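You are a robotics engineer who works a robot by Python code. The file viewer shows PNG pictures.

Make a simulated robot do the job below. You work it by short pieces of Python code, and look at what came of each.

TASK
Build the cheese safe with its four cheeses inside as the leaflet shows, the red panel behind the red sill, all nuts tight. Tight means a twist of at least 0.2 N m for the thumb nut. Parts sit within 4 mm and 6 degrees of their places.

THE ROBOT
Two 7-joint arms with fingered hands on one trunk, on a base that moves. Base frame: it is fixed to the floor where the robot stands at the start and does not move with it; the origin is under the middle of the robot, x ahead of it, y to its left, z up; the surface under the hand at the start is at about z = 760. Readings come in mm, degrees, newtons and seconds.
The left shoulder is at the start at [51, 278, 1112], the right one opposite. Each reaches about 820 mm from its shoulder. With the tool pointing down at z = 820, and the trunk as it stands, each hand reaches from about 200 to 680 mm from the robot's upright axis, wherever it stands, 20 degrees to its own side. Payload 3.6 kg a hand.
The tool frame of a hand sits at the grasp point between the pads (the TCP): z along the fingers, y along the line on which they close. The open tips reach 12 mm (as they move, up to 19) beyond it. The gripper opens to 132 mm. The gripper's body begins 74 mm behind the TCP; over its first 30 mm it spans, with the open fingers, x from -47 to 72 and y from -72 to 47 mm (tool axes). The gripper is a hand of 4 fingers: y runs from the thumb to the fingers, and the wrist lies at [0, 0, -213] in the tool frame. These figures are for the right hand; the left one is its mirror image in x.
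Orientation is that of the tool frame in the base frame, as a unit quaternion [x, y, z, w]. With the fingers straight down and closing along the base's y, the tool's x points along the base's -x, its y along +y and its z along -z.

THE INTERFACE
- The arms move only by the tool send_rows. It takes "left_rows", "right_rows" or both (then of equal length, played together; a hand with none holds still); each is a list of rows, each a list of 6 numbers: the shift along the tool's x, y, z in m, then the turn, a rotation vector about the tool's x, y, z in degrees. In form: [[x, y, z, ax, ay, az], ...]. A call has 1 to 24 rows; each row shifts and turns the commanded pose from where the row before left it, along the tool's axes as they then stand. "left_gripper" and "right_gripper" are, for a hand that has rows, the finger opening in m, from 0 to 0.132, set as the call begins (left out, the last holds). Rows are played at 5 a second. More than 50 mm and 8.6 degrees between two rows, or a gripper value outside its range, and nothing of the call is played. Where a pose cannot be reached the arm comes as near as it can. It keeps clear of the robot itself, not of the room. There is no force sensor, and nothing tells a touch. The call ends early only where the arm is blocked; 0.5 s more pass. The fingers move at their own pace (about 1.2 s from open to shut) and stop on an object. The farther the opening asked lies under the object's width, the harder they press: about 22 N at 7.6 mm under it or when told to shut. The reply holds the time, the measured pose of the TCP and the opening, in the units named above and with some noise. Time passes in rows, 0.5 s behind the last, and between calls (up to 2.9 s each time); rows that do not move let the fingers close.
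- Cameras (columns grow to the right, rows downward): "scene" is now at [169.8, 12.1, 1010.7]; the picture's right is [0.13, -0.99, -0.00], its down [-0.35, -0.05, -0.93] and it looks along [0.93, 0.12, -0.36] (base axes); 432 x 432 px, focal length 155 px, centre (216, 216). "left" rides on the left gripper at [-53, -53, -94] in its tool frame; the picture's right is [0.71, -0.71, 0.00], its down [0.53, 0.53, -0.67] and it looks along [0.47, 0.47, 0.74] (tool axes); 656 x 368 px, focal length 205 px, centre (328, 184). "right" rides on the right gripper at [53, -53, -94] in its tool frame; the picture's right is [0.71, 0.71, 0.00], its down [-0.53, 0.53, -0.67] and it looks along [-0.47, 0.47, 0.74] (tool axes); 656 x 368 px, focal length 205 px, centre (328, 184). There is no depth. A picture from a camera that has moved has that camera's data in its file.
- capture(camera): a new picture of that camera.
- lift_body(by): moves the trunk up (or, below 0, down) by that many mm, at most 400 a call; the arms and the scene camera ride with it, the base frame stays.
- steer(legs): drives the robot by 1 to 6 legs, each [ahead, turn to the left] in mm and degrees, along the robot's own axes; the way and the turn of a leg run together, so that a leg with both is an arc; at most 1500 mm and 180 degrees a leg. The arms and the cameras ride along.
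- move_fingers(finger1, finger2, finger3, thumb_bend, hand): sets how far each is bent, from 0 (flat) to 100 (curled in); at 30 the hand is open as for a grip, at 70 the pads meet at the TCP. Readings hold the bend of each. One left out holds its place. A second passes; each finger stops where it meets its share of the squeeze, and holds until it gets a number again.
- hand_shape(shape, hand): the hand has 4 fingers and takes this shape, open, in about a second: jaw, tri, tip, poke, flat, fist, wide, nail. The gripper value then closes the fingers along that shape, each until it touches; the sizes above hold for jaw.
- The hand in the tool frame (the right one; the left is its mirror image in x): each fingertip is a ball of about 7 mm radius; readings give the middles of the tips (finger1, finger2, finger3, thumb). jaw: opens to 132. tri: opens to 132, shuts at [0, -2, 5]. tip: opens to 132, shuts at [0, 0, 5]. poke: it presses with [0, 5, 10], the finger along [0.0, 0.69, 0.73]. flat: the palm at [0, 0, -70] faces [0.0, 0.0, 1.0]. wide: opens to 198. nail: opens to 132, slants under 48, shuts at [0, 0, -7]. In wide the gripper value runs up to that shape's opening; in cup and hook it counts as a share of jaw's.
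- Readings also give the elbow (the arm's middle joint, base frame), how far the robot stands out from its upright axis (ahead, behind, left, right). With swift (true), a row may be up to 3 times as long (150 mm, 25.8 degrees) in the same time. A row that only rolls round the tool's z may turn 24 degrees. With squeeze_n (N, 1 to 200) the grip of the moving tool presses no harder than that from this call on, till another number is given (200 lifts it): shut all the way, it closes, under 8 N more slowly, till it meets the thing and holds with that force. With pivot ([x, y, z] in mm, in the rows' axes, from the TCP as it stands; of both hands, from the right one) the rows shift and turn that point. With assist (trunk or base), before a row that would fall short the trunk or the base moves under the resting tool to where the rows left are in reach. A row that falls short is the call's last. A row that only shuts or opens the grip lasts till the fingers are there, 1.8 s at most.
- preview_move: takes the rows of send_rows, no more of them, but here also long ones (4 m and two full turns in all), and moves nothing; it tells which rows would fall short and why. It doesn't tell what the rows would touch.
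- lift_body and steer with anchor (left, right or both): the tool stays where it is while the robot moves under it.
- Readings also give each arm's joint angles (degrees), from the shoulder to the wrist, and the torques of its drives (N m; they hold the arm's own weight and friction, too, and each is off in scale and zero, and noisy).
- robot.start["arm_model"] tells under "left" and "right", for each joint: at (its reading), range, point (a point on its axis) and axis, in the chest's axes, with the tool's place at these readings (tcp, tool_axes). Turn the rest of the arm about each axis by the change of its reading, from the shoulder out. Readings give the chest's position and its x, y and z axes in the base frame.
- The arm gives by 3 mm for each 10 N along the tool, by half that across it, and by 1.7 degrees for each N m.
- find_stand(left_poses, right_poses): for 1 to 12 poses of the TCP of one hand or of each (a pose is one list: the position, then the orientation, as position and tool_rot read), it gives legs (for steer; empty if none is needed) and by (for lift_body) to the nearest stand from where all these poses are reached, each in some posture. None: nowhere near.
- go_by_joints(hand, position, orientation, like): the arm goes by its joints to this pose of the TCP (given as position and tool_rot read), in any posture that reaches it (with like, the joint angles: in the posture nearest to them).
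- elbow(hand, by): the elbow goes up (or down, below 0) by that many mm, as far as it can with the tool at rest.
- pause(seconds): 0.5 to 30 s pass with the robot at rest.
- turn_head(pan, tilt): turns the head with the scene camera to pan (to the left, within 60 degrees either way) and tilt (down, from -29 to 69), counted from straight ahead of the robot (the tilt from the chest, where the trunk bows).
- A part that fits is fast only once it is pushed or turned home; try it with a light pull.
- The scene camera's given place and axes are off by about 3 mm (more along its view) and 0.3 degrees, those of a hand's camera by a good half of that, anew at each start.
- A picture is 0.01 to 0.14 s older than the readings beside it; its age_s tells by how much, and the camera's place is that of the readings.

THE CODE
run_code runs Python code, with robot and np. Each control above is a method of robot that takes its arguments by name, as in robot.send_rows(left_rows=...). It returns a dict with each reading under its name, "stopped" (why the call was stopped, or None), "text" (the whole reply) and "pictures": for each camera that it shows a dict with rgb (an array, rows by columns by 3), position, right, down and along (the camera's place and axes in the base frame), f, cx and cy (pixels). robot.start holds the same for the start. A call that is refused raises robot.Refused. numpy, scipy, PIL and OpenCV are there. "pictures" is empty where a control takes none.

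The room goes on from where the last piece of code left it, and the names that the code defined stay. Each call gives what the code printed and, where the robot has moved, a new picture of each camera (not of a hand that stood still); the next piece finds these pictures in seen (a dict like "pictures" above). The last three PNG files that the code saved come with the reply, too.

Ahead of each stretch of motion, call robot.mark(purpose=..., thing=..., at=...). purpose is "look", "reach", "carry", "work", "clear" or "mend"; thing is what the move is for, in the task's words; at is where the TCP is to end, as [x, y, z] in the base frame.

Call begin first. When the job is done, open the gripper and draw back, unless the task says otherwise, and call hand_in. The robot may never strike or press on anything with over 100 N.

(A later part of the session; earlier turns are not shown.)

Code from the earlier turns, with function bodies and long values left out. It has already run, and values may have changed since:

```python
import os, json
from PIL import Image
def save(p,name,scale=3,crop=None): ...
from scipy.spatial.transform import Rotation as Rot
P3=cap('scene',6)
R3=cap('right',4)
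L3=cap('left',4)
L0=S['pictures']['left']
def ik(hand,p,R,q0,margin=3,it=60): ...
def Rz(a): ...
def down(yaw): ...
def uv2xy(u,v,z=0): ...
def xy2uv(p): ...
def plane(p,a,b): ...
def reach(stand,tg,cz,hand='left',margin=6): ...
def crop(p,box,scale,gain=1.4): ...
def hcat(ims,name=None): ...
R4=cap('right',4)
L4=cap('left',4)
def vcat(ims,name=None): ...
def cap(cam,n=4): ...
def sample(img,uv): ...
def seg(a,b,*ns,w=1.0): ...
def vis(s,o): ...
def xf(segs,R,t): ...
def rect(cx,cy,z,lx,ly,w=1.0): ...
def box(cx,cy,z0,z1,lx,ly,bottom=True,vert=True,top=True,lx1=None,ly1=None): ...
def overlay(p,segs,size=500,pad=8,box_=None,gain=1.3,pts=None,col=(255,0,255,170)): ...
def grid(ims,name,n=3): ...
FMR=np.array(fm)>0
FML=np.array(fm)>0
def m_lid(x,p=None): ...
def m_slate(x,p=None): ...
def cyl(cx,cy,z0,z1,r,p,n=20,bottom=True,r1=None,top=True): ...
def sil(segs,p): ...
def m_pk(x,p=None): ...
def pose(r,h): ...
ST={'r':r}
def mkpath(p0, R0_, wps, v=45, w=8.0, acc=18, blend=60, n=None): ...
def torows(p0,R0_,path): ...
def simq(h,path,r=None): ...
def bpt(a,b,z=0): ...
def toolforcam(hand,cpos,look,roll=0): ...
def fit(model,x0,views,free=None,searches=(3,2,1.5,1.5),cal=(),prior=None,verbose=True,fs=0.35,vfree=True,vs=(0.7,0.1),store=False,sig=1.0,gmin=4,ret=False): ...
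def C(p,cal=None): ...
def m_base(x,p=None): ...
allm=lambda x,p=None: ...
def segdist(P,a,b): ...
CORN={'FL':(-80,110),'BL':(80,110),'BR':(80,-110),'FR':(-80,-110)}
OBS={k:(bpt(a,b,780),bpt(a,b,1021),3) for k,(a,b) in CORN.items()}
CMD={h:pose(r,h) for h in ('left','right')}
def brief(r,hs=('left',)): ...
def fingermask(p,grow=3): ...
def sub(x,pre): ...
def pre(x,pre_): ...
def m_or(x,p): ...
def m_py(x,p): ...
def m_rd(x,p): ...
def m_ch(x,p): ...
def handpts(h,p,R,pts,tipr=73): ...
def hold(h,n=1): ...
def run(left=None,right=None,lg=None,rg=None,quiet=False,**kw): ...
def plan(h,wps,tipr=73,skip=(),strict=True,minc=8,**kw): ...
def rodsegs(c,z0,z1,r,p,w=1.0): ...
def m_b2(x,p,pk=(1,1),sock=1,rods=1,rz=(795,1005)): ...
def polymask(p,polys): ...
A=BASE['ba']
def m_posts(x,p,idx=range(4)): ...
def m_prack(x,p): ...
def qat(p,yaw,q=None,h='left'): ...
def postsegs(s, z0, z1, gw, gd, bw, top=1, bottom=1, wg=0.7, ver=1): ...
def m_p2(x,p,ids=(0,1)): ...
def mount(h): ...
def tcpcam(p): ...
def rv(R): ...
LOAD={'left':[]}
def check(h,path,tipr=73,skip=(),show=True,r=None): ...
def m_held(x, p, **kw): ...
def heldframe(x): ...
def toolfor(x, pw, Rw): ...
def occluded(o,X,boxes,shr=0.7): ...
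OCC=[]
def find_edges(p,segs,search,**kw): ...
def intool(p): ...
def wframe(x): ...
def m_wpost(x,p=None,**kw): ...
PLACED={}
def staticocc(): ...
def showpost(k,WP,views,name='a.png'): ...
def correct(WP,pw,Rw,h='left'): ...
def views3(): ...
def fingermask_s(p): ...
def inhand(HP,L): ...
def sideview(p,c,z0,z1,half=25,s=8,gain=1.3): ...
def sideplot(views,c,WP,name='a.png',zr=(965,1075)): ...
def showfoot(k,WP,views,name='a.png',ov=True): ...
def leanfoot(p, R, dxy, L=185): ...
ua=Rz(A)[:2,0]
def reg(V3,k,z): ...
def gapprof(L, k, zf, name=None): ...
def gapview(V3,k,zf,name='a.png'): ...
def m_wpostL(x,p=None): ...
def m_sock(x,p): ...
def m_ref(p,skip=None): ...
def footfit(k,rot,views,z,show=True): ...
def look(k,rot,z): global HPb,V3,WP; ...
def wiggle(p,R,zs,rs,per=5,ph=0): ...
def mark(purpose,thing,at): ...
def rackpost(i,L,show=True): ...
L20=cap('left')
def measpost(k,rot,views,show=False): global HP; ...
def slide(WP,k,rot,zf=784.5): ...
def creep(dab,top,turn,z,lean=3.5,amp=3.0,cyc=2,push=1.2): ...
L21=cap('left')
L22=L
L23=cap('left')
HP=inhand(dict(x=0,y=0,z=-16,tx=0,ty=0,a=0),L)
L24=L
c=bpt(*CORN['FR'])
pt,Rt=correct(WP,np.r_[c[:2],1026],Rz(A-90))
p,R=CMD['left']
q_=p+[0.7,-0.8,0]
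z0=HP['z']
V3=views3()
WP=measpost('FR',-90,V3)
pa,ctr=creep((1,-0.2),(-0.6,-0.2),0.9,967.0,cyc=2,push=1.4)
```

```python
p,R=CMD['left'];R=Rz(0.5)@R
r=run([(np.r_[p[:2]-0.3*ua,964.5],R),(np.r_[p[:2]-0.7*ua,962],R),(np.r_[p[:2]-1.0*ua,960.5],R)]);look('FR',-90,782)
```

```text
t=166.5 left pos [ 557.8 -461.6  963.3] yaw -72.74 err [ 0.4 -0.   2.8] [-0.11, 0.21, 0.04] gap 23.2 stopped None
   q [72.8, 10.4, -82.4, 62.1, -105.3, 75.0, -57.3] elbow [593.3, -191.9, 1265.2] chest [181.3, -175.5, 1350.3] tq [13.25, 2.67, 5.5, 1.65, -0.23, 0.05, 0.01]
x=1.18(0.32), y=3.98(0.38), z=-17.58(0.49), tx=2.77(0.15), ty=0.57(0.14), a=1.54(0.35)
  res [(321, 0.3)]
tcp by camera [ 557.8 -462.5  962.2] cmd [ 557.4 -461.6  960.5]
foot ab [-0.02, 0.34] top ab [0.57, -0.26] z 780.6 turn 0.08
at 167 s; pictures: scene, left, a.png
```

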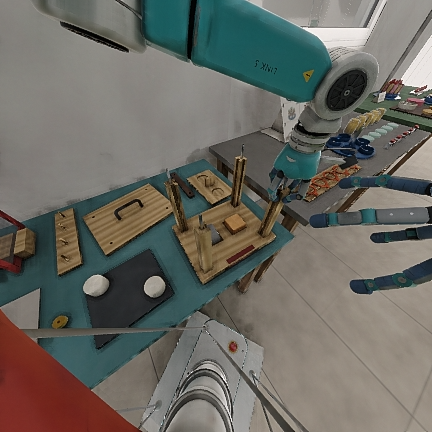

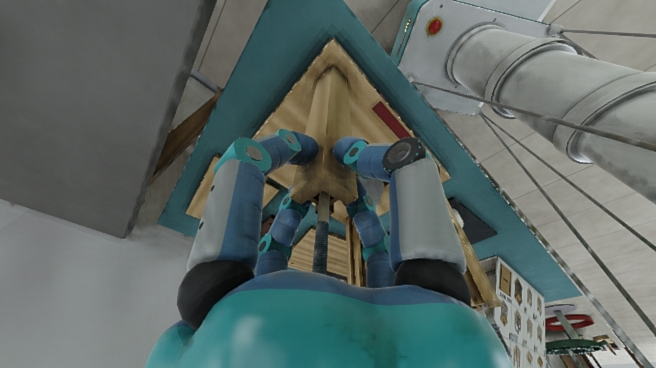

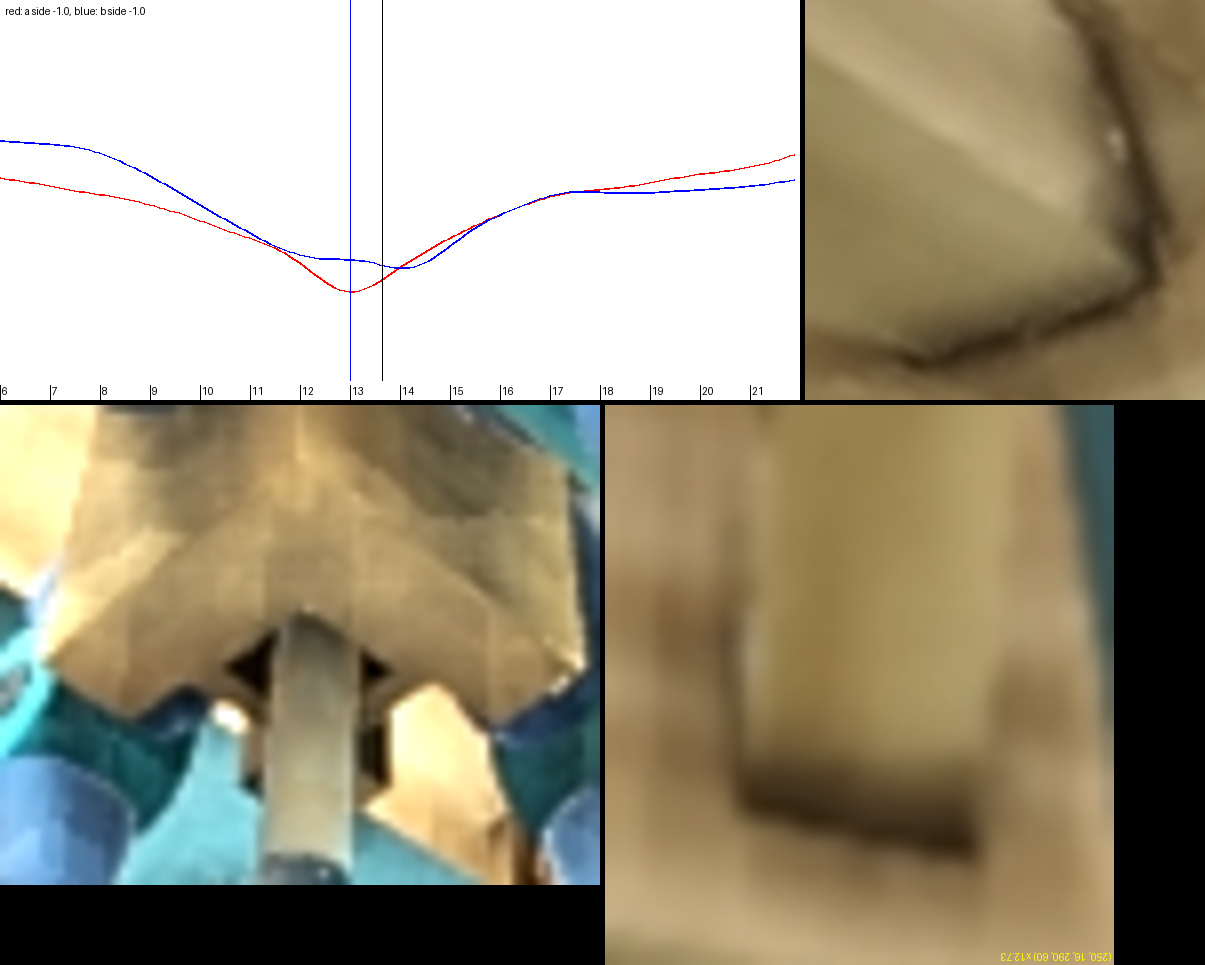

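```python
PLACED['FR']=WP;LOAD['left']=[];OBS['postFR']=(bpt(*CORN['FR'],790),bpt(*CORN['FR'],965),18)
import glob
def loadpic(n,cam):
    j=json.load(open(f'pics/{n:03d}_{cam}.json'));a=np.asarray(Image.open(f'pics/{n:03d}_{cam}.png').convert('RGB'),np.float32);return j,a
fs=sorted(glob.glob('pics/*_left.json'));print(open(fs[-1]).read())
vcat([hcat([crop(L0,(0,0,260,150),3.2),crop(L3,(100,0,280,120),4)]),hcat([crop(L20,(270,90,500,300),3.3,gain=1.8),crop(L21,(90,60,340,300),3,gain=1.8)])],'a.png')
```

```text
{"position": [520.1, -529.1, 1056.0], "right": [-0.8844, 0.4655, -0.0348], "down": [0.3192, 0.6576, 0.6825], "along": [0.3406, 0.5924, -0.7301], "f": 205.2, "cx": 328.0, "cy": 184.0, "age_s": 0.108}
at 167 s; pictures: a.png
```

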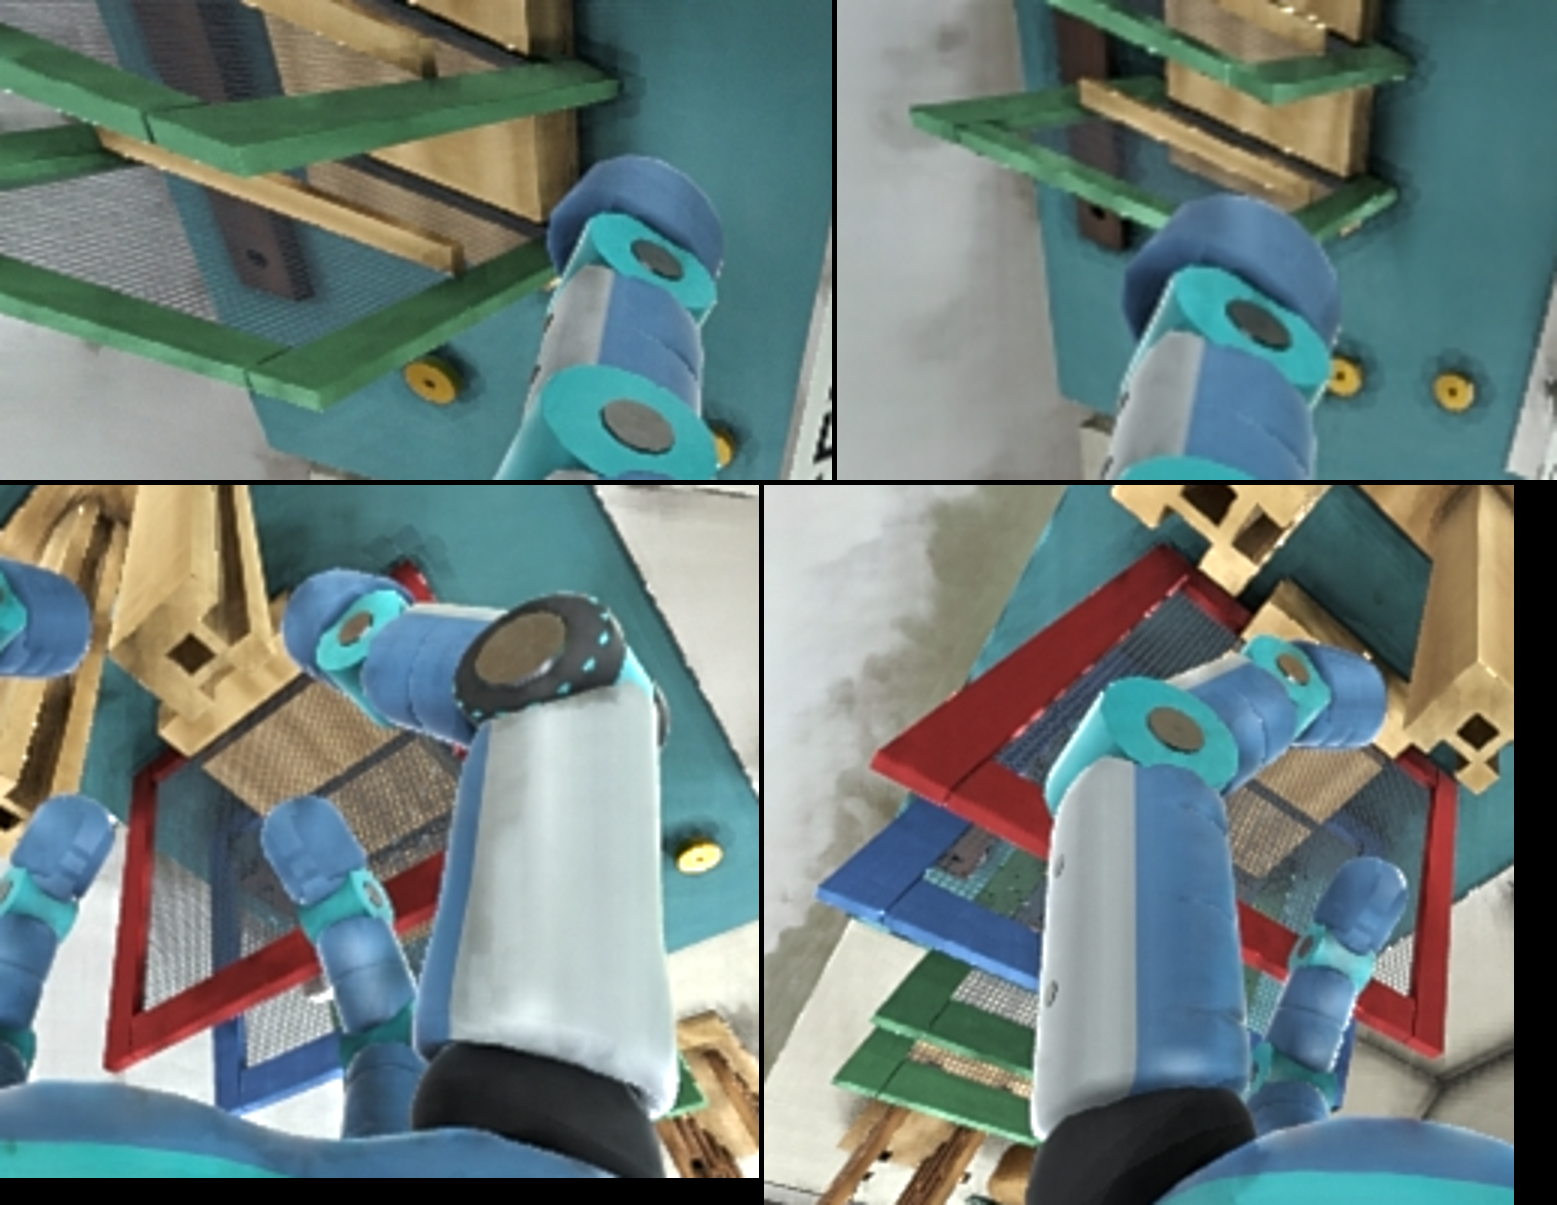

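```python
def panelsegs(W,H,T,f,zlow=None,inner=1,bottom=1):
    out=box(0,0,-H,0,W,T,bottom=True)
    if not bottom or zlow is not None:
        out=[(a,b,n,w*(0 if (a[2]<-H+1 and b[2]<-H+1) else 1)) for a,b,n,w in out]
    for sy in (-1,1):
        y=sy*T/2;w=W/2-f;N=(0,sy,0)
        out+=[seg((-w,y,-f),(w,y,-f),N,(0,0,-1),w=inner),seg((-w,y,-H+f),(w,y,-H+f),N,(0,0,1),w=inner*bottom*(zlow is None)),seg((-w,y,-f),(-w,y,-H+f),N,(1,0,0),w=inner),seg((w,y,-f),(w,y,-H+f),N,(-1,0,0),w=inner)]
    return out
def panelocc(W,H,T,f,R,t):
    return [(R,t+R@[0,0,-f/2],(W/2,T/2,f/2)),(R,t+R@[0,0,-H+f/2],(W/2,T/2,f/2)),(R,t+R@[W/2-f/2,0,-H/2],(f/2,T/2,H/2)),(R,t+R@[-W/2+f/2,0,-H/2],(f/2,T/2,H/2))]
def pframe(x,n): return Rz(x['a'+n])@Rot.from_rotvec([np.radians(x['l'+n]),0,0]).as_matrix(),np.array([x['x'+n],x['y'+n],x['z']])
def m_pan(x,p=None,ns='rbgh'):
    out=[]
    for n in ns:out+=xf(panelsegs(x['W2' if n in 'gh' else 'W1'],x['H'],x['T'],x['f'],zlow=1),*pframe(x,n))
    return out
PN=dict(z=965,H=195,T=7,f=20,W1=204,W2=144)
for n,(a,b) in zip('rbgh',((677,315),(653,380),(633,447),(610,513))):PN.update({'x'+n:a,'y'+n:b,'a'+n:20,'l'+n:0})
for v in (L20,L21,L23,L22,L24):
    if 'mask' not in v:v['mask']=fingermask(v)
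def handmask(p,grow=0):
    m=(FML if p['cam']=='left' else FMR).copy();return m
L20['mask']=polymask(L20,[[(178,368),(178,150),(195,120),(270,105),(300,125),(295,150),(250,165),(255,265),(265,215),(285,180),(305,185),(305,215),(280,270),(372,275),(350,200),(355,180),(378,185),(400,260),(405,170),(355,140),(360,112),(445,120),(472,160),(478,290),(520,368)]])
for v in (L21,L23):v['mask']=L20['mask']
VP=[L0,L3,L4,L20,L21,L23,R3,R4,P3]
grid([overlay(p,m_pan(PN),size=520) for p in (L0,L3,L4,L21,R3,R4)],'a.png',3)
```

```text
at 167 s; pictures: a.png
```

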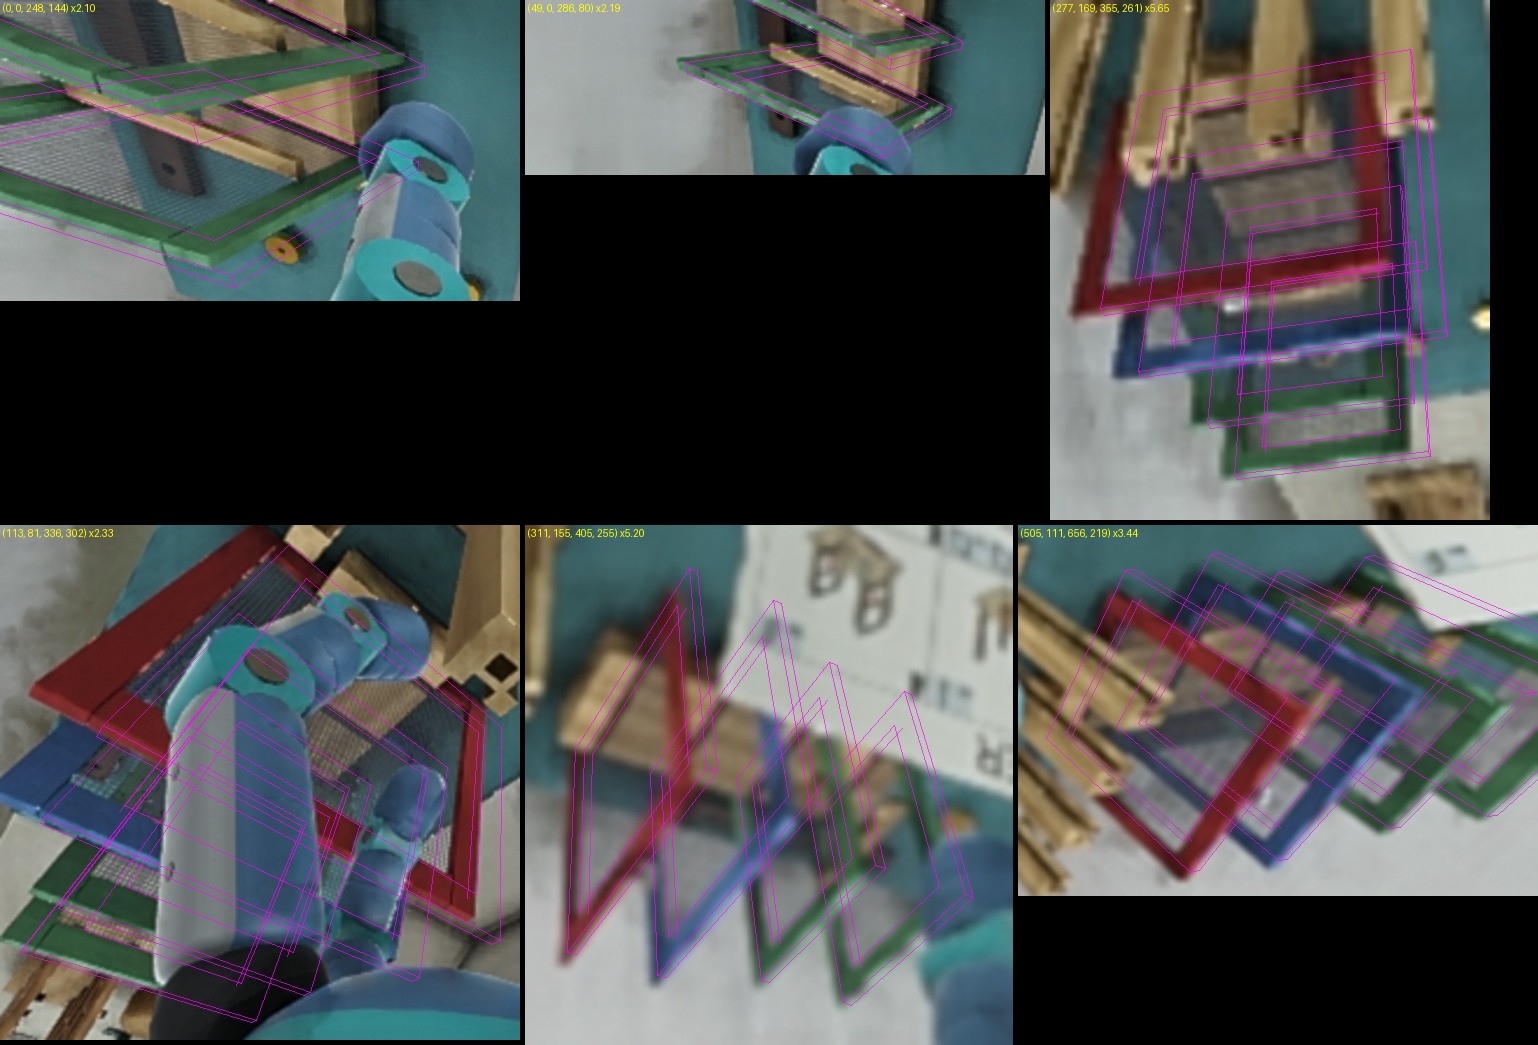

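```python
for n in 'rbgh':PN['x'+n]+=17;PN['y'+n]+=5
PN['z']=960
def setocc(x):
    OCC[:]=[]
    for n in 'rbgh':OCC.extend(panelocc(x['W2' if n in 'gh' else 'W1'],x['H'],x['T'],x['f'],*pframe(x,n)))
    OCC.append((Rz(20),np.array([660,420,780.]),(45,150,20)))
VP=[L0,L3,L4,L20,L21,L23,R3,R4]
for se,fr in (((8,6,4),['z']+[k+n for k in 'xy' for n in 'rbgh']),((4,3,2),[k for k in PN if k not in('H','T','f')]),((2,1.5),[k for k in PN if k!='H'])):
    setocc(PN);PN=fit(m_pan,PN,VP,free=fr,searches=se,prior={**{k+n:1.5 for k in 'al' for n in 'rbgh'},'W1':3,'W2':3})
grid([overlay(p,m_pan(PN),size=520) for p in (L0,L3,L4,L21,R3,L20)],'a.png',3)
```

```text
z=961.61(0.41), xr=697.08(0.40), xb=672.26(0.41), xg=647.94(0.42), xh=622.49(0.43), yr=323.27(0.40), yb=388.21(0.47), yg=451.90(0.51), yh=518.36(0.59)
  res [(759, 0.69), (319, 0.55), (562, 0.62), (388, 0.9), (869, 0.51), (399, 1.13), (474, 0.87), (985, 0.79)]
z=962.32(0.55), W1=205.24(0.50), W2=145.02(0.45), xr=697.24(0.44), yr=323.05(0.53), ar=20.87(0.14), lr=-0.10(0.18), xb=672.10(0.46), yb=387.51(0.62), ab=20.91(0.20), lb=0.10(0.34), xg=646.83(0.46), yg=451.76(0.68), ag=21.55(0.24), lg=0.49(0.14), xh=621.55(0.47), yh=516.58(0.79), ah=21.29(0.19), lh=0.37(0.24)
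  res [(722, 0.27), (264, 0.22), (595, 0.46), (317, 0.8), (816, 0.34), (455, 0.71), (501, 0.67), (979, 0.77)]
z=962.32(0.52), T=7.10(0.10), f=17.02(0.10), W1=203.31(0.48), W2=143.13(0.42), xr=697.60(0.42), yr=321.88(0.50), ar=21.52(0.11), lr=-0.05(0.14), xb=672.08(0.44), yb=386.79(0.59), ab=21.59(0.15), lb=0.10(0.24), xg=646.43(0.45), yg=451.55(0.65), ag=21.59(0.20), lg=0.27(0.13), xh=620.88(0.46), yh=516.44(0.76), ah=21.59(0.17), lh=0.12(0.16)
  res [(782, 0.16), (327, 0.21), (644, 0.32), (427, 0.19), (842, 0.18), (426, 0.18), (568, 0.42), (977, 0.34)]
at 167 s; pictures: a.png
```

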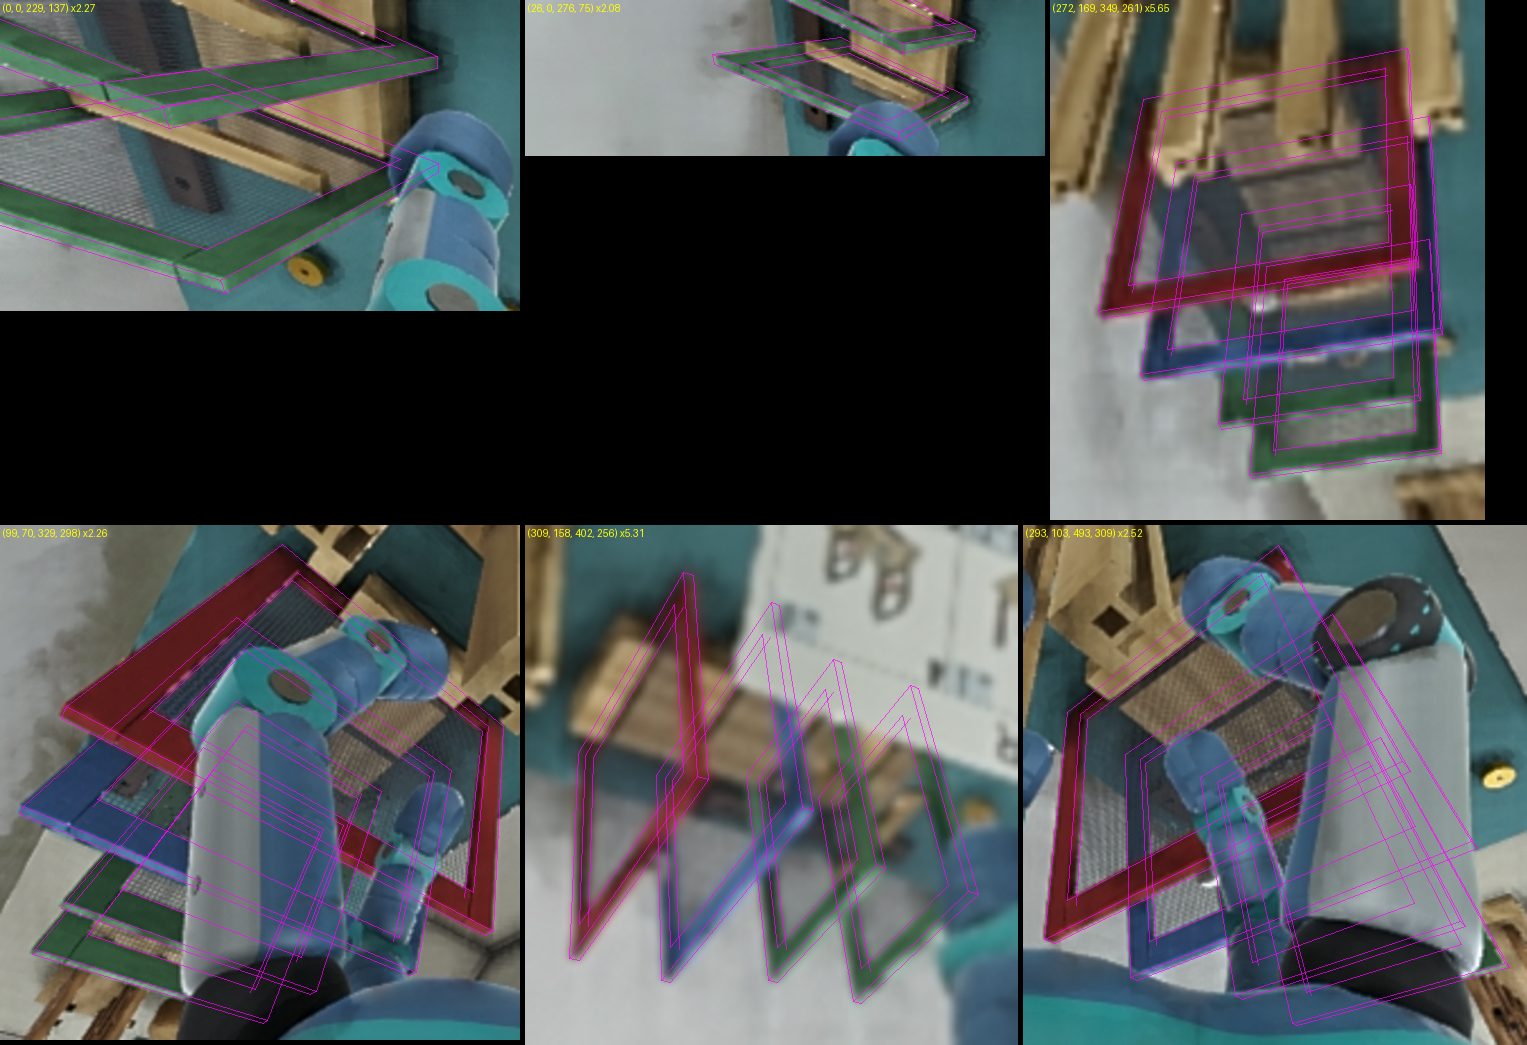

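```python
print(OBS); print(LOAD)
V=views3()
for p,n in zip(V,'LPR'): save(p,n+'.png',2)
```

```text
{'FL': (array([ 488.2, -252.6,  780. ]), array([ 488.2, -252.6, 1021. ]), 3), 'BL': (array([ 639.7, -201. ,  780. ]), array([ 639.7, -201. , 1021. ]), 3), 'BR': (array([ 710.6, -409.3,  780. ]), array([ 710.6, -409.3, 1021. ]), 3), 'FR': (array([ 559.2, -460.9,  780. ]), array([ 559.2, -460.9, 1021. ]), 3), 'leaftop': (array([ 503.,  197., 1025.]), array([ 354.,  582., 1026.]), 4), 'leafside': (array([ 503.,  197., 1025.]), array([363., 143., 764.]), 4), 'red': (array([598.6, 281.7, 968. ]), array([780.2, 352.5, 968. ]), 6), 'blue': (array([573.1, 346.9, 968. ]), array([754.8, 417.7, 968. ]), 6), 'g1': (array([547.7, 412.1, 968. ]), array([729.4, 482.9, 968. ]), 6), 'g2': (array([522.3, 477.3, 968. ]), array([704. , 548.2, 968. ]), 6), 'lidhandle': (array([750.,  35., 805.]), array([800., -50., 805.]), 8), 'postFL': (array([ 488.4, -252.8,  790. ]), array([ 488.4, -252.8,  965. ]), 18), 'postBL': (array([ 639.9, -201.2,  790. ]), array([ 639.9, -201.2,  965. ]), 18), 'postBR': (array([ 710.8, -409.4,  790. ]), array([ 710.8, -409.4,  965. ]), 18), 'righttip': (array([ 457., -478., 1071.]), array([ 380., -500., 1100.]), 9), 'postFR': (array([ 559.4, -461. ,  790. ]), array([ 559.4, -461. ,  965. ]), 18)}
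{'left': []}
at 167 s; pictures: L.png, P.png, R.png
```

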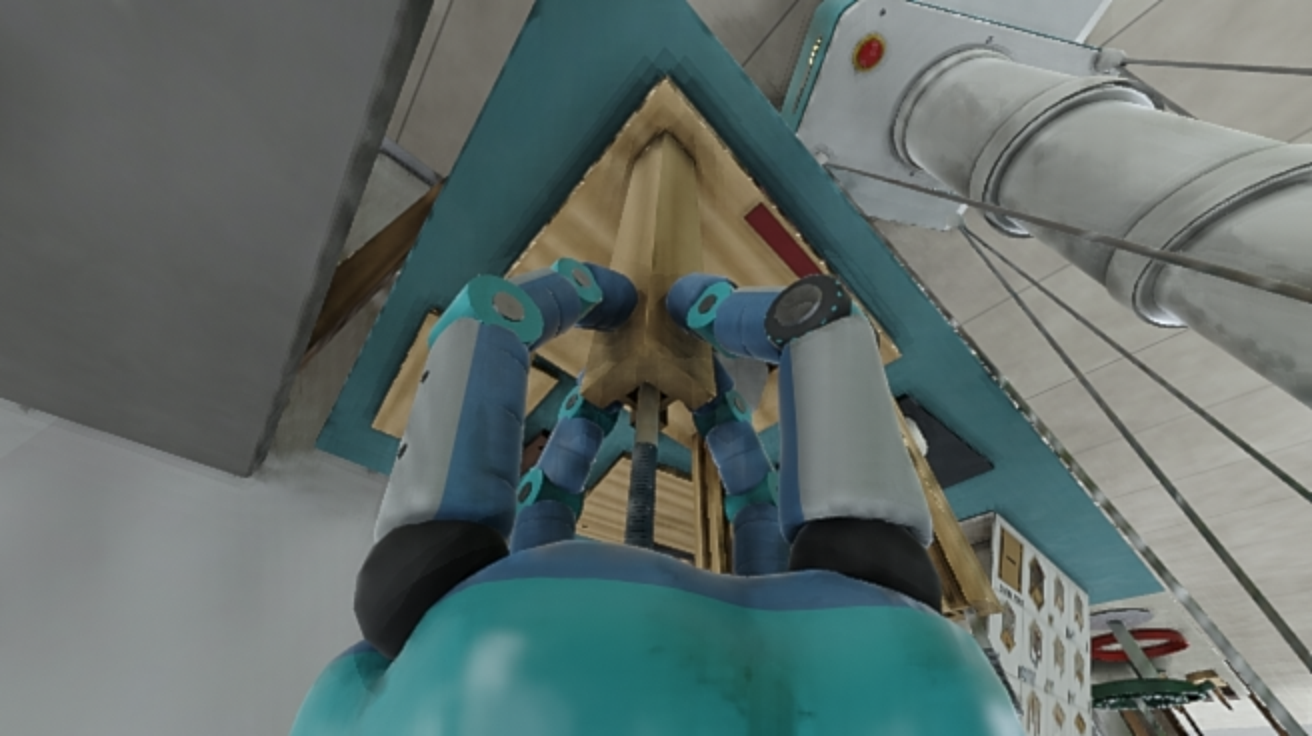

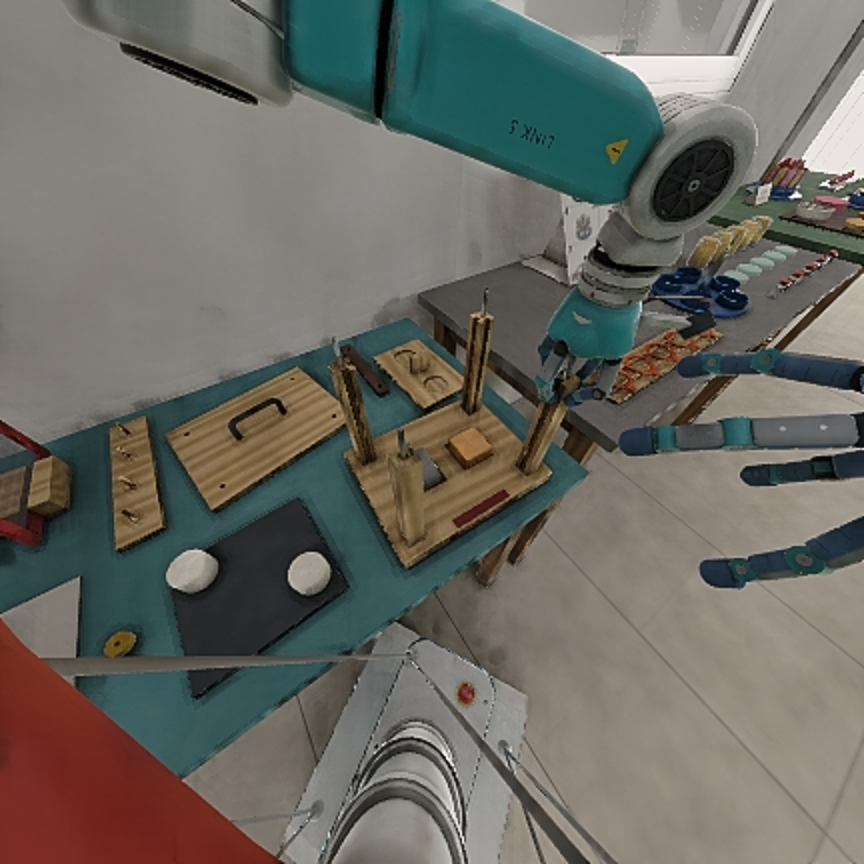

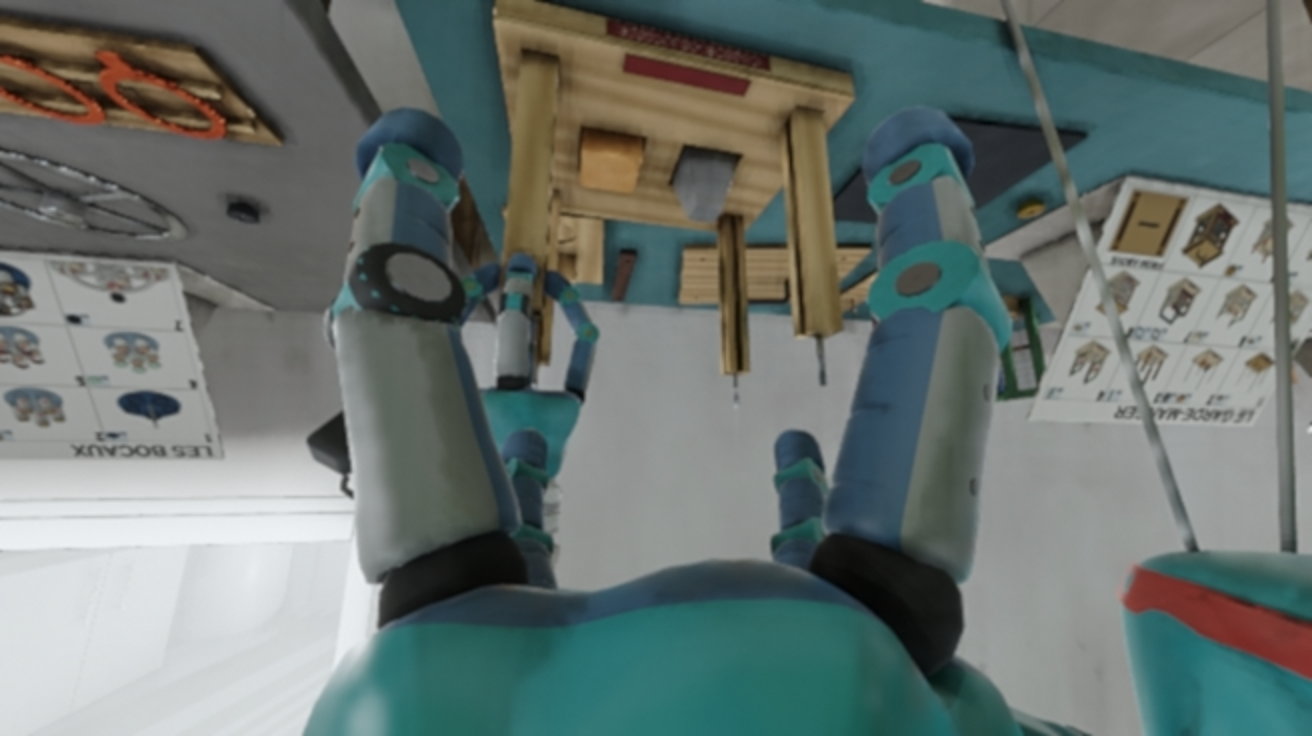

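```python
def ispic(v): return isinstance(v,dict) and 'rgb' in v
for k,v in list(globals().items()):
    if ispic(v): print(k,v.get('cam'),np.round(v['position']),np.round(v['along'],2))
    elif isinstance(v,(list,tuple)) and len(v) and ispic(v[0]): print(k,'list',len(v),[tuple(np.round(q['position']).astype(int)) for q in v if ispic(q)][:8])
print(ST['r']['text'])
```

```text
p right [ 294. -520. 1076.] [ 0.8  0.5 -0.2]
P1 scene [ 149.   60. 1009.] [ 0.7  0.6 -0.4]
P0 scene [ 170.   12. 1011.] [ 0.9  0.1 -0.4]
P2 scene [154. -48. 996.] [ 0.7 -0.5 -0.5]
P3 scene [ 157.    7. 1225.] [ 0.7  0.1 -0.7]
R3 right [ 300.  -78. 1389.] [ 0.5  0.5 -0.8]
L3 left [ 457.  260. 1404.] [-0.5  0.5 -0.7]
R0 right [ 300.  -78. 1138.] [ 0.5  0.5 -0.7]
L0 left [ 458.  260. 1154.] [-0.5  0.5 -0.7]
v left [ 876.  206. 1102.] [-0.6  0.3 -0.8]
P4 scene [ 315. -238. 1218.] [ 0.6 -0.1 -0.8]
R4 right [ 370. -421. 1388.] [ 0.7  0.1 -0.8]
L4 left [ 701. -249. 1405.] [-0.1  0.7 -0.7]
VW list 9 [(np.int64(170), np.int64(12), np.int64(1011)), (np.int64(149), np.int64(60), np.int64(1009)), (np.int64(154), np.int64(-48), np.int64(996)), (np.int64(157), np.int64(7), np.int64(1225)), (np.int64(315), np.int64(-238), np.int64(1218)), (np.int64(300), np.int64(-78), np.int64(1138)), (np.int64(300), np.int64(-78), np.int64(1389)), (np.int64(370), np.int64(-421), np.int64(1388))]
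V list 3 [(np.int64(520), np.int64(-529), np.int64(1056)), (np.int64(315), np.int64(-238), np.int64(1222)), (np.int64(294), np.int64(-520), np.int64(1076))]
s scene [ 316. -238. 1218.] [ 0.6 -0.1 -0.8]
L5 left [592. -84. 967.] [-0.5  0.4 -0.7]
R5 right [ 292. -521. 1076.] [ 0.8  0.5 -0.2]
P5 scene [ 315. -238. 1218.] [ 0.6 -0.1 -0.8]
L6 left [592. -80. 902.] [-0.5  0.4 -0.7]
L7 left [ 653. -318.  956.] [-0.6  0.3 -0.7]
R7 right [ 293. -520. 1076.] [ 0.8  0.5 -0.2]
P7 scene [ 315. -238. 1217.] [ 0.6 -0.1 -0.8]
VB list 12 [(np.int64(170), np.int64(12), np.int64(1011)), (np.int64(154), np.int64(-48), np.int64(996)), (np.int64(157), np.int64(7), np.int64(1225)), (np.int64(315), np.int64(-238), np.int64(1218)), (np.int64(300), np.int64(-78), np.int64(1138)), (np.int64(300), np.int64(-78), np.int64(1389)), (np.int64(370), np.int64(-421), np.int64(1388)), (np.int64(292), np.int64(-521), np.int64(1076))]
L8 left [ 654. -316.  916.] [-0.6  0.3 -0.7]
R8 right [ 293. -520. 1076.] [ 0.8  0.5 -0.2]
L9 left [526. -36. 929.] [-0.7  0.  -0.7]
L10 left [ 649. -307.  941.] [-0.3 -0.6 -0.7]
R10 right [ 293. -520. 1076.] [ 0.8  0.5 -0.2]
L10o left [ 649. -307.  941.] [-0.3 -0.6 -0.7]
P10 scene [ 316. -238. 1219.] [ 0.6 -0.1 -0.8]
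L11 left [ 648. -309.  895.] [-0.3 -0.6 -0.7]
R11 right [ 293. -520. 1076.] [ 0.8  0.5 -0.2]
VP list 8 [(np.int64(458), np.int64(260), np.int64(1154)), (np.int64(457), np.int64(260), np.int64(1404)), (np.int64(701), np.int64(-249), np.int64(1405)), (np.int64(652), np.int64(113), np.int64(1097)), (np.int64(812), np.int64(180), np.int64(1099)), (np.int64(876), np.int64(206), np.int64(1102)), (np.int64(300), np.int64(-78), np.int64(1389)), (np.int64(370), np.int64(-421), np.int64(1388))]
L12 left [ 646.  225. 1109.] [-0.3 -0.6 -0.7]
P12 scene [ 315. -238. 1217.] [ 0.6 -0.1 -0.8]
R12 right [ 293. -520. 1076.] [ 0.8  0.5 -0.2]
L13 left [ 641.  226. 1050.] [-0.3 -0.6 -0.7]
L14 left [ 641.  224. 1124.] [-0.3 -0.6 -0.7]
P14 scene [ 315. -238. 1217.] [ 0.6 -0.1 -0.8]
L15 left [ 451. -322. 1312.] [ 0.3  0.6 -0.7]
P15 scene [ 315. -238. 1217.] [ 0.6 -0.1 -0.8]
R15 right [ 293. -520. 1076.] [ 0.8  0.5 -0.2]
L16 left [ 451. -322. 1311.] [ 0.3  0.6 -0.7]
V3 list 3 [(np.int64(520), np.int64(-529), np.int64(1056)), (np.int64(315), np.int64(-238), np.int64(1222)), (np.int64(294), np.int64(-520), np.int64(1076))]
P15b scene [ 315. -238. 1217.] [ 0.6 -0.1 -0.8]
w right [ 294. -521. 1076.] [ 0.8  0.5 -0.2]
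L20 left [ 652.  113. 1097.] [ 0.3  0.6 -0.7]
L left [ 878.  207. 1048.] [-0.6  0.2 -0.8]
L21 left [ 812.  180. 1099.] [-0.6  0.3 -0.7]
L22 left [ 812.  177. 1049.] [-0.6  0.3 -0.8]
L23 left [ 876.  206. 1102.] [-0.6  0.3 -0.8]
L24 left [ 878.  207. 1048.] [-0.6  0.2 -0.8]
clock: 166.5
left_position: [557.8, -461.6, 963.3]
left_tool_rot: [0.593, 0.805, 0.012, 0.016]
left_finger_gap: 23.2
left_shape: jaw
left_bend: [65.0, 67.0, 66.0, 64.0]
left_fingertips: [[-15.8, -0.7, 3.9], [0.3, 13.0, 2.9], [15.5, 0.6, 2.3], [-0.3, -14.8, 3.4]]
left_joint angles: [72.8, 10.4, -82.4, 62.1, -105.3, 75.0, -57.3]
left_joint torques: [13.25, 2.67, 5.5, 1.65, -0.23, 0.05, 0.01]
left_elbow: [593.3, -191.9, 1265.2]
right_position: [392.6, -458.0, 1045.2]
right_tool_rot: [0.11, 0.945, 0.189, 0.245]
right_finger_gap: 131.9
right_shape: jaw
right_bend: [30.0, 30.0, 30.0, 30.0]
right_fingertips: [[72.1, 0.2, 5.0], [0.0, 72.3, 5.0], [-71.4, 0.1, 5.9], [0.6, -72.7, 4.7]]
right_joint angles: [46.2, 54.4, -67.7, 130.5, 52.1, -53.7, -29.4]
right_joint torques: [9.01, 4.68, 3.63, 1.05, -0.1, 0.35, -0.06]
right_elbow: [62.4, -707.8, 1238.1]
left joints allow a turn about the tool's z of: [110.0, -250.0]
trunk travel left (down, up): [-623.0, 53.0]
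robot x, y, heading: [181.2, -175.8, -38.1]
stands out: [523.0, 260.0, 346.0, 556.0]
chest position: [181.3, -175.5, 1350.3]
chest axes: [[0.7881, -0.6155, -0.0014], [0.6155, 0.7881, 0.0], [0.001, -0.0009, 1.0]]
head pan, tilt: [24.9, 49.9]
at 167 s; pictures: none, as the robot has not moved
```

```python
save(L20,'a.png',2);save(L3,'b.png',2)
print([ (np.round(p['position']),np.round(p['along'],2)) for p in VP])
save(L0,'c.png',2)
```

```text
[(array([ 458.,  260., 1154.]), array([-0.5,  0.5, -0.7])), (array([ 457.,  260., 1404.]), array([-0.5,  0.5, -0.7])), (array([ 701., -249., 1405.]), array([-0.1,  0.7, -0.7])), (array([ 652.,  113., 1097.]), array([ 0.3,  0.6, -0.7])), (array([ 812.,  180., 1099.]), array([-0.6,  0.3, -0.7])), (array([ 876.,  206., 1102.]), array([-0.6,  0.3, -0.8])), (array([ 300.,  -78., 1389.]), array([ 0.5,  0.5, -0.8])), (array([ 370., -421., 1388.]), array([ 0.7,  0.1, -0.8]))]
at 167 s; pictures: a.png, b.png, c.png
```

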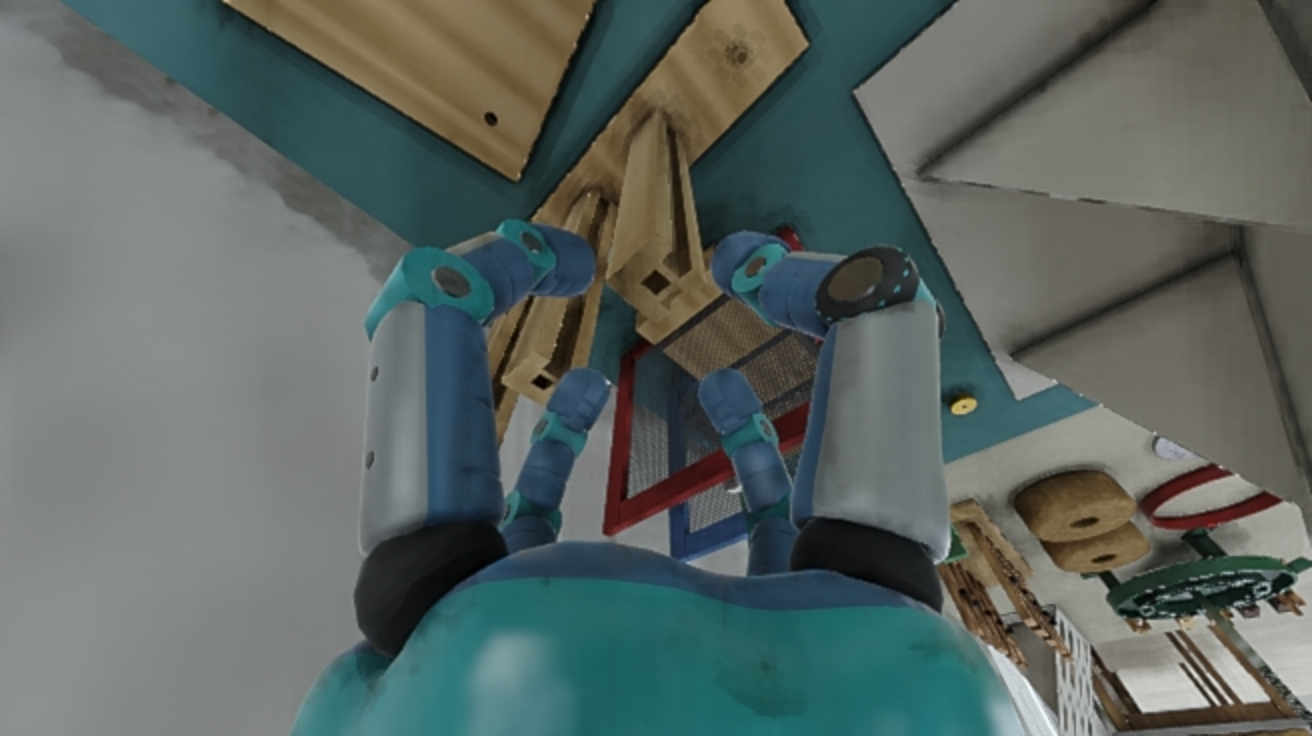

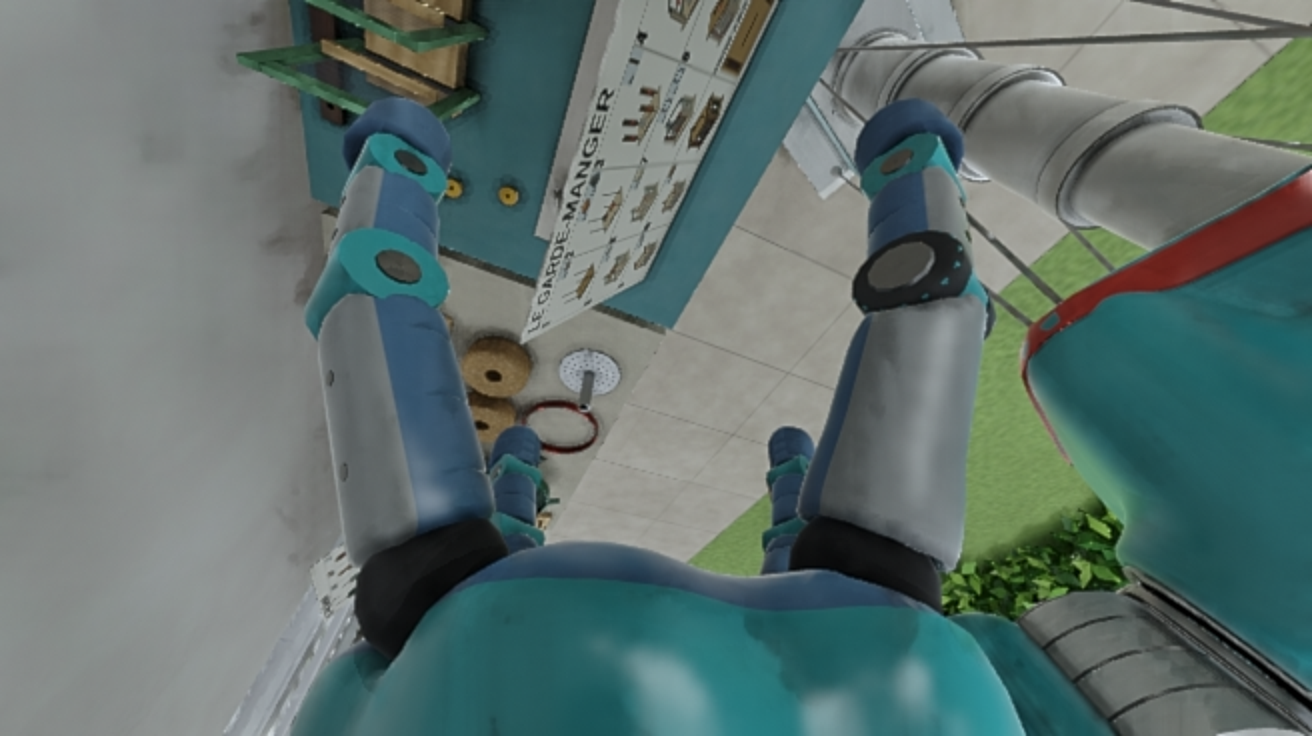

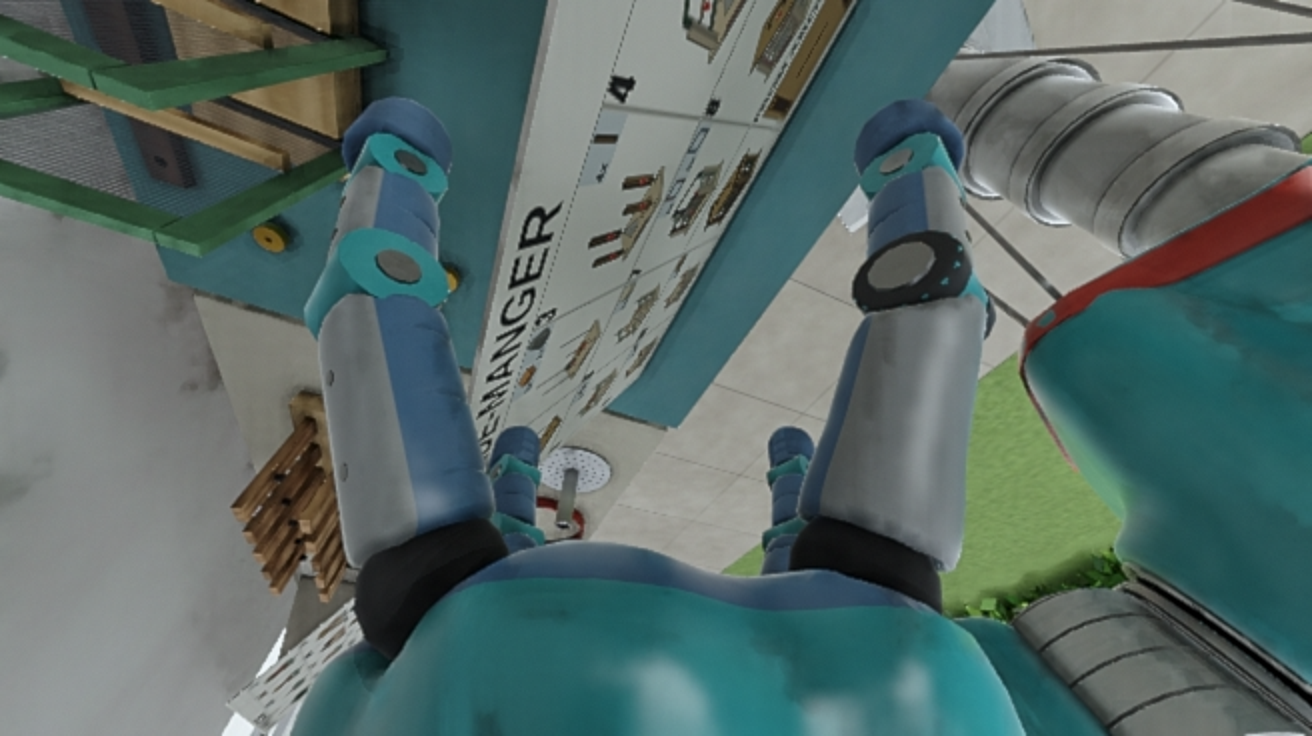

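```python
for n,k in zip('rbgh',['red','blue','g1','g2']):
    R_,t_=pframe(PN,n);W=PN['W2' if n in 'gh' else 'W1']
    OBS[k]=(t_+R_@[-W/2,0,-4],t_+R_@[W/2,0,-4],5)
def jscan(p,yaws):
    q=None;out=[]
    for y in yaws:
        q,e,el=qat(p,y,q);out.append((y,round(q[6]),e))
    return out
for nm,p in [('g',[646.4,451.6,958]),('g up',[646.4,451.6,1226]),('h',[620.9,516.4,958]),('h up',[620.9,516.4,1226]),('red',[697.6,321.9,958]),('left hi',bpt(0,110,1200)),('left lo',bpt(0,110,977)),('right hi',bpt(0,-110,1200)),('right lo',bpt(0,-110,977)),('front hi',bpt(-80,0,1200)),('front lo',bpt(-80,0,977)),('back hi',bpt(80,0,1200)),('back lo',bpt(80,0,977))]:
    q,e,el=qat(p,20);print(nm,np.round(q),e,np.round(el))
```

```text
g [   8.  102. -108.   67. -164.  -36.   43.] 0.1 [ 563.  279. 1388.]
g up [  46.  141. -107.   76.  -36.   66. -106.] 0.1 [ 434.  279. 1534.]
h [ -20.   93.  -83.   48. -163.  -47.   41.] 0.1 [ 531.  305. 1347.]
h up [  45.  134. -122.   58.  -20.   70. -124.] 0.0 [ 464.  285. 1512.]
red [  31.  108. -107.   88.  -34.   24.  -86.] 0.1 [ 569.  267. 1424.]
left hi [ 75.  60. -58. 129. -83.  97.  53.] 0.0 [ 696.   28. 1377.]
left lo [  52.   50.  -75.  119. -118.   81.   48.] 0.0 [ 674.   35. 1247.]
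right hi [ 87.  28. -64.  71. -93.  98.  28.] 0.1 [ 647. -148. 1375.]
right lo [  69.   18.  -73.   60. -107.   78.   22.] 0.1 [ 619. -154. 1256.]
front hi [ 82.  34. -61. 107. -89. 101.  56.] 0.2 [ 667. -111. 1359.]
front lo [  61.   27.  -76.   97. -115.   84.   49.] 0.2 [ 641.  -95. 1230.]
back hi [ 79.  52. -62.  98. -88.  97.  29.] 0.0 [ 694.  -19. 1377.]
back lo [  60.   42.  -73.   88. -108.   78.   26.] 0.0 [ 675.  -24. 1260.]
at 167 s; pictures: none, as the robot has not moved
```

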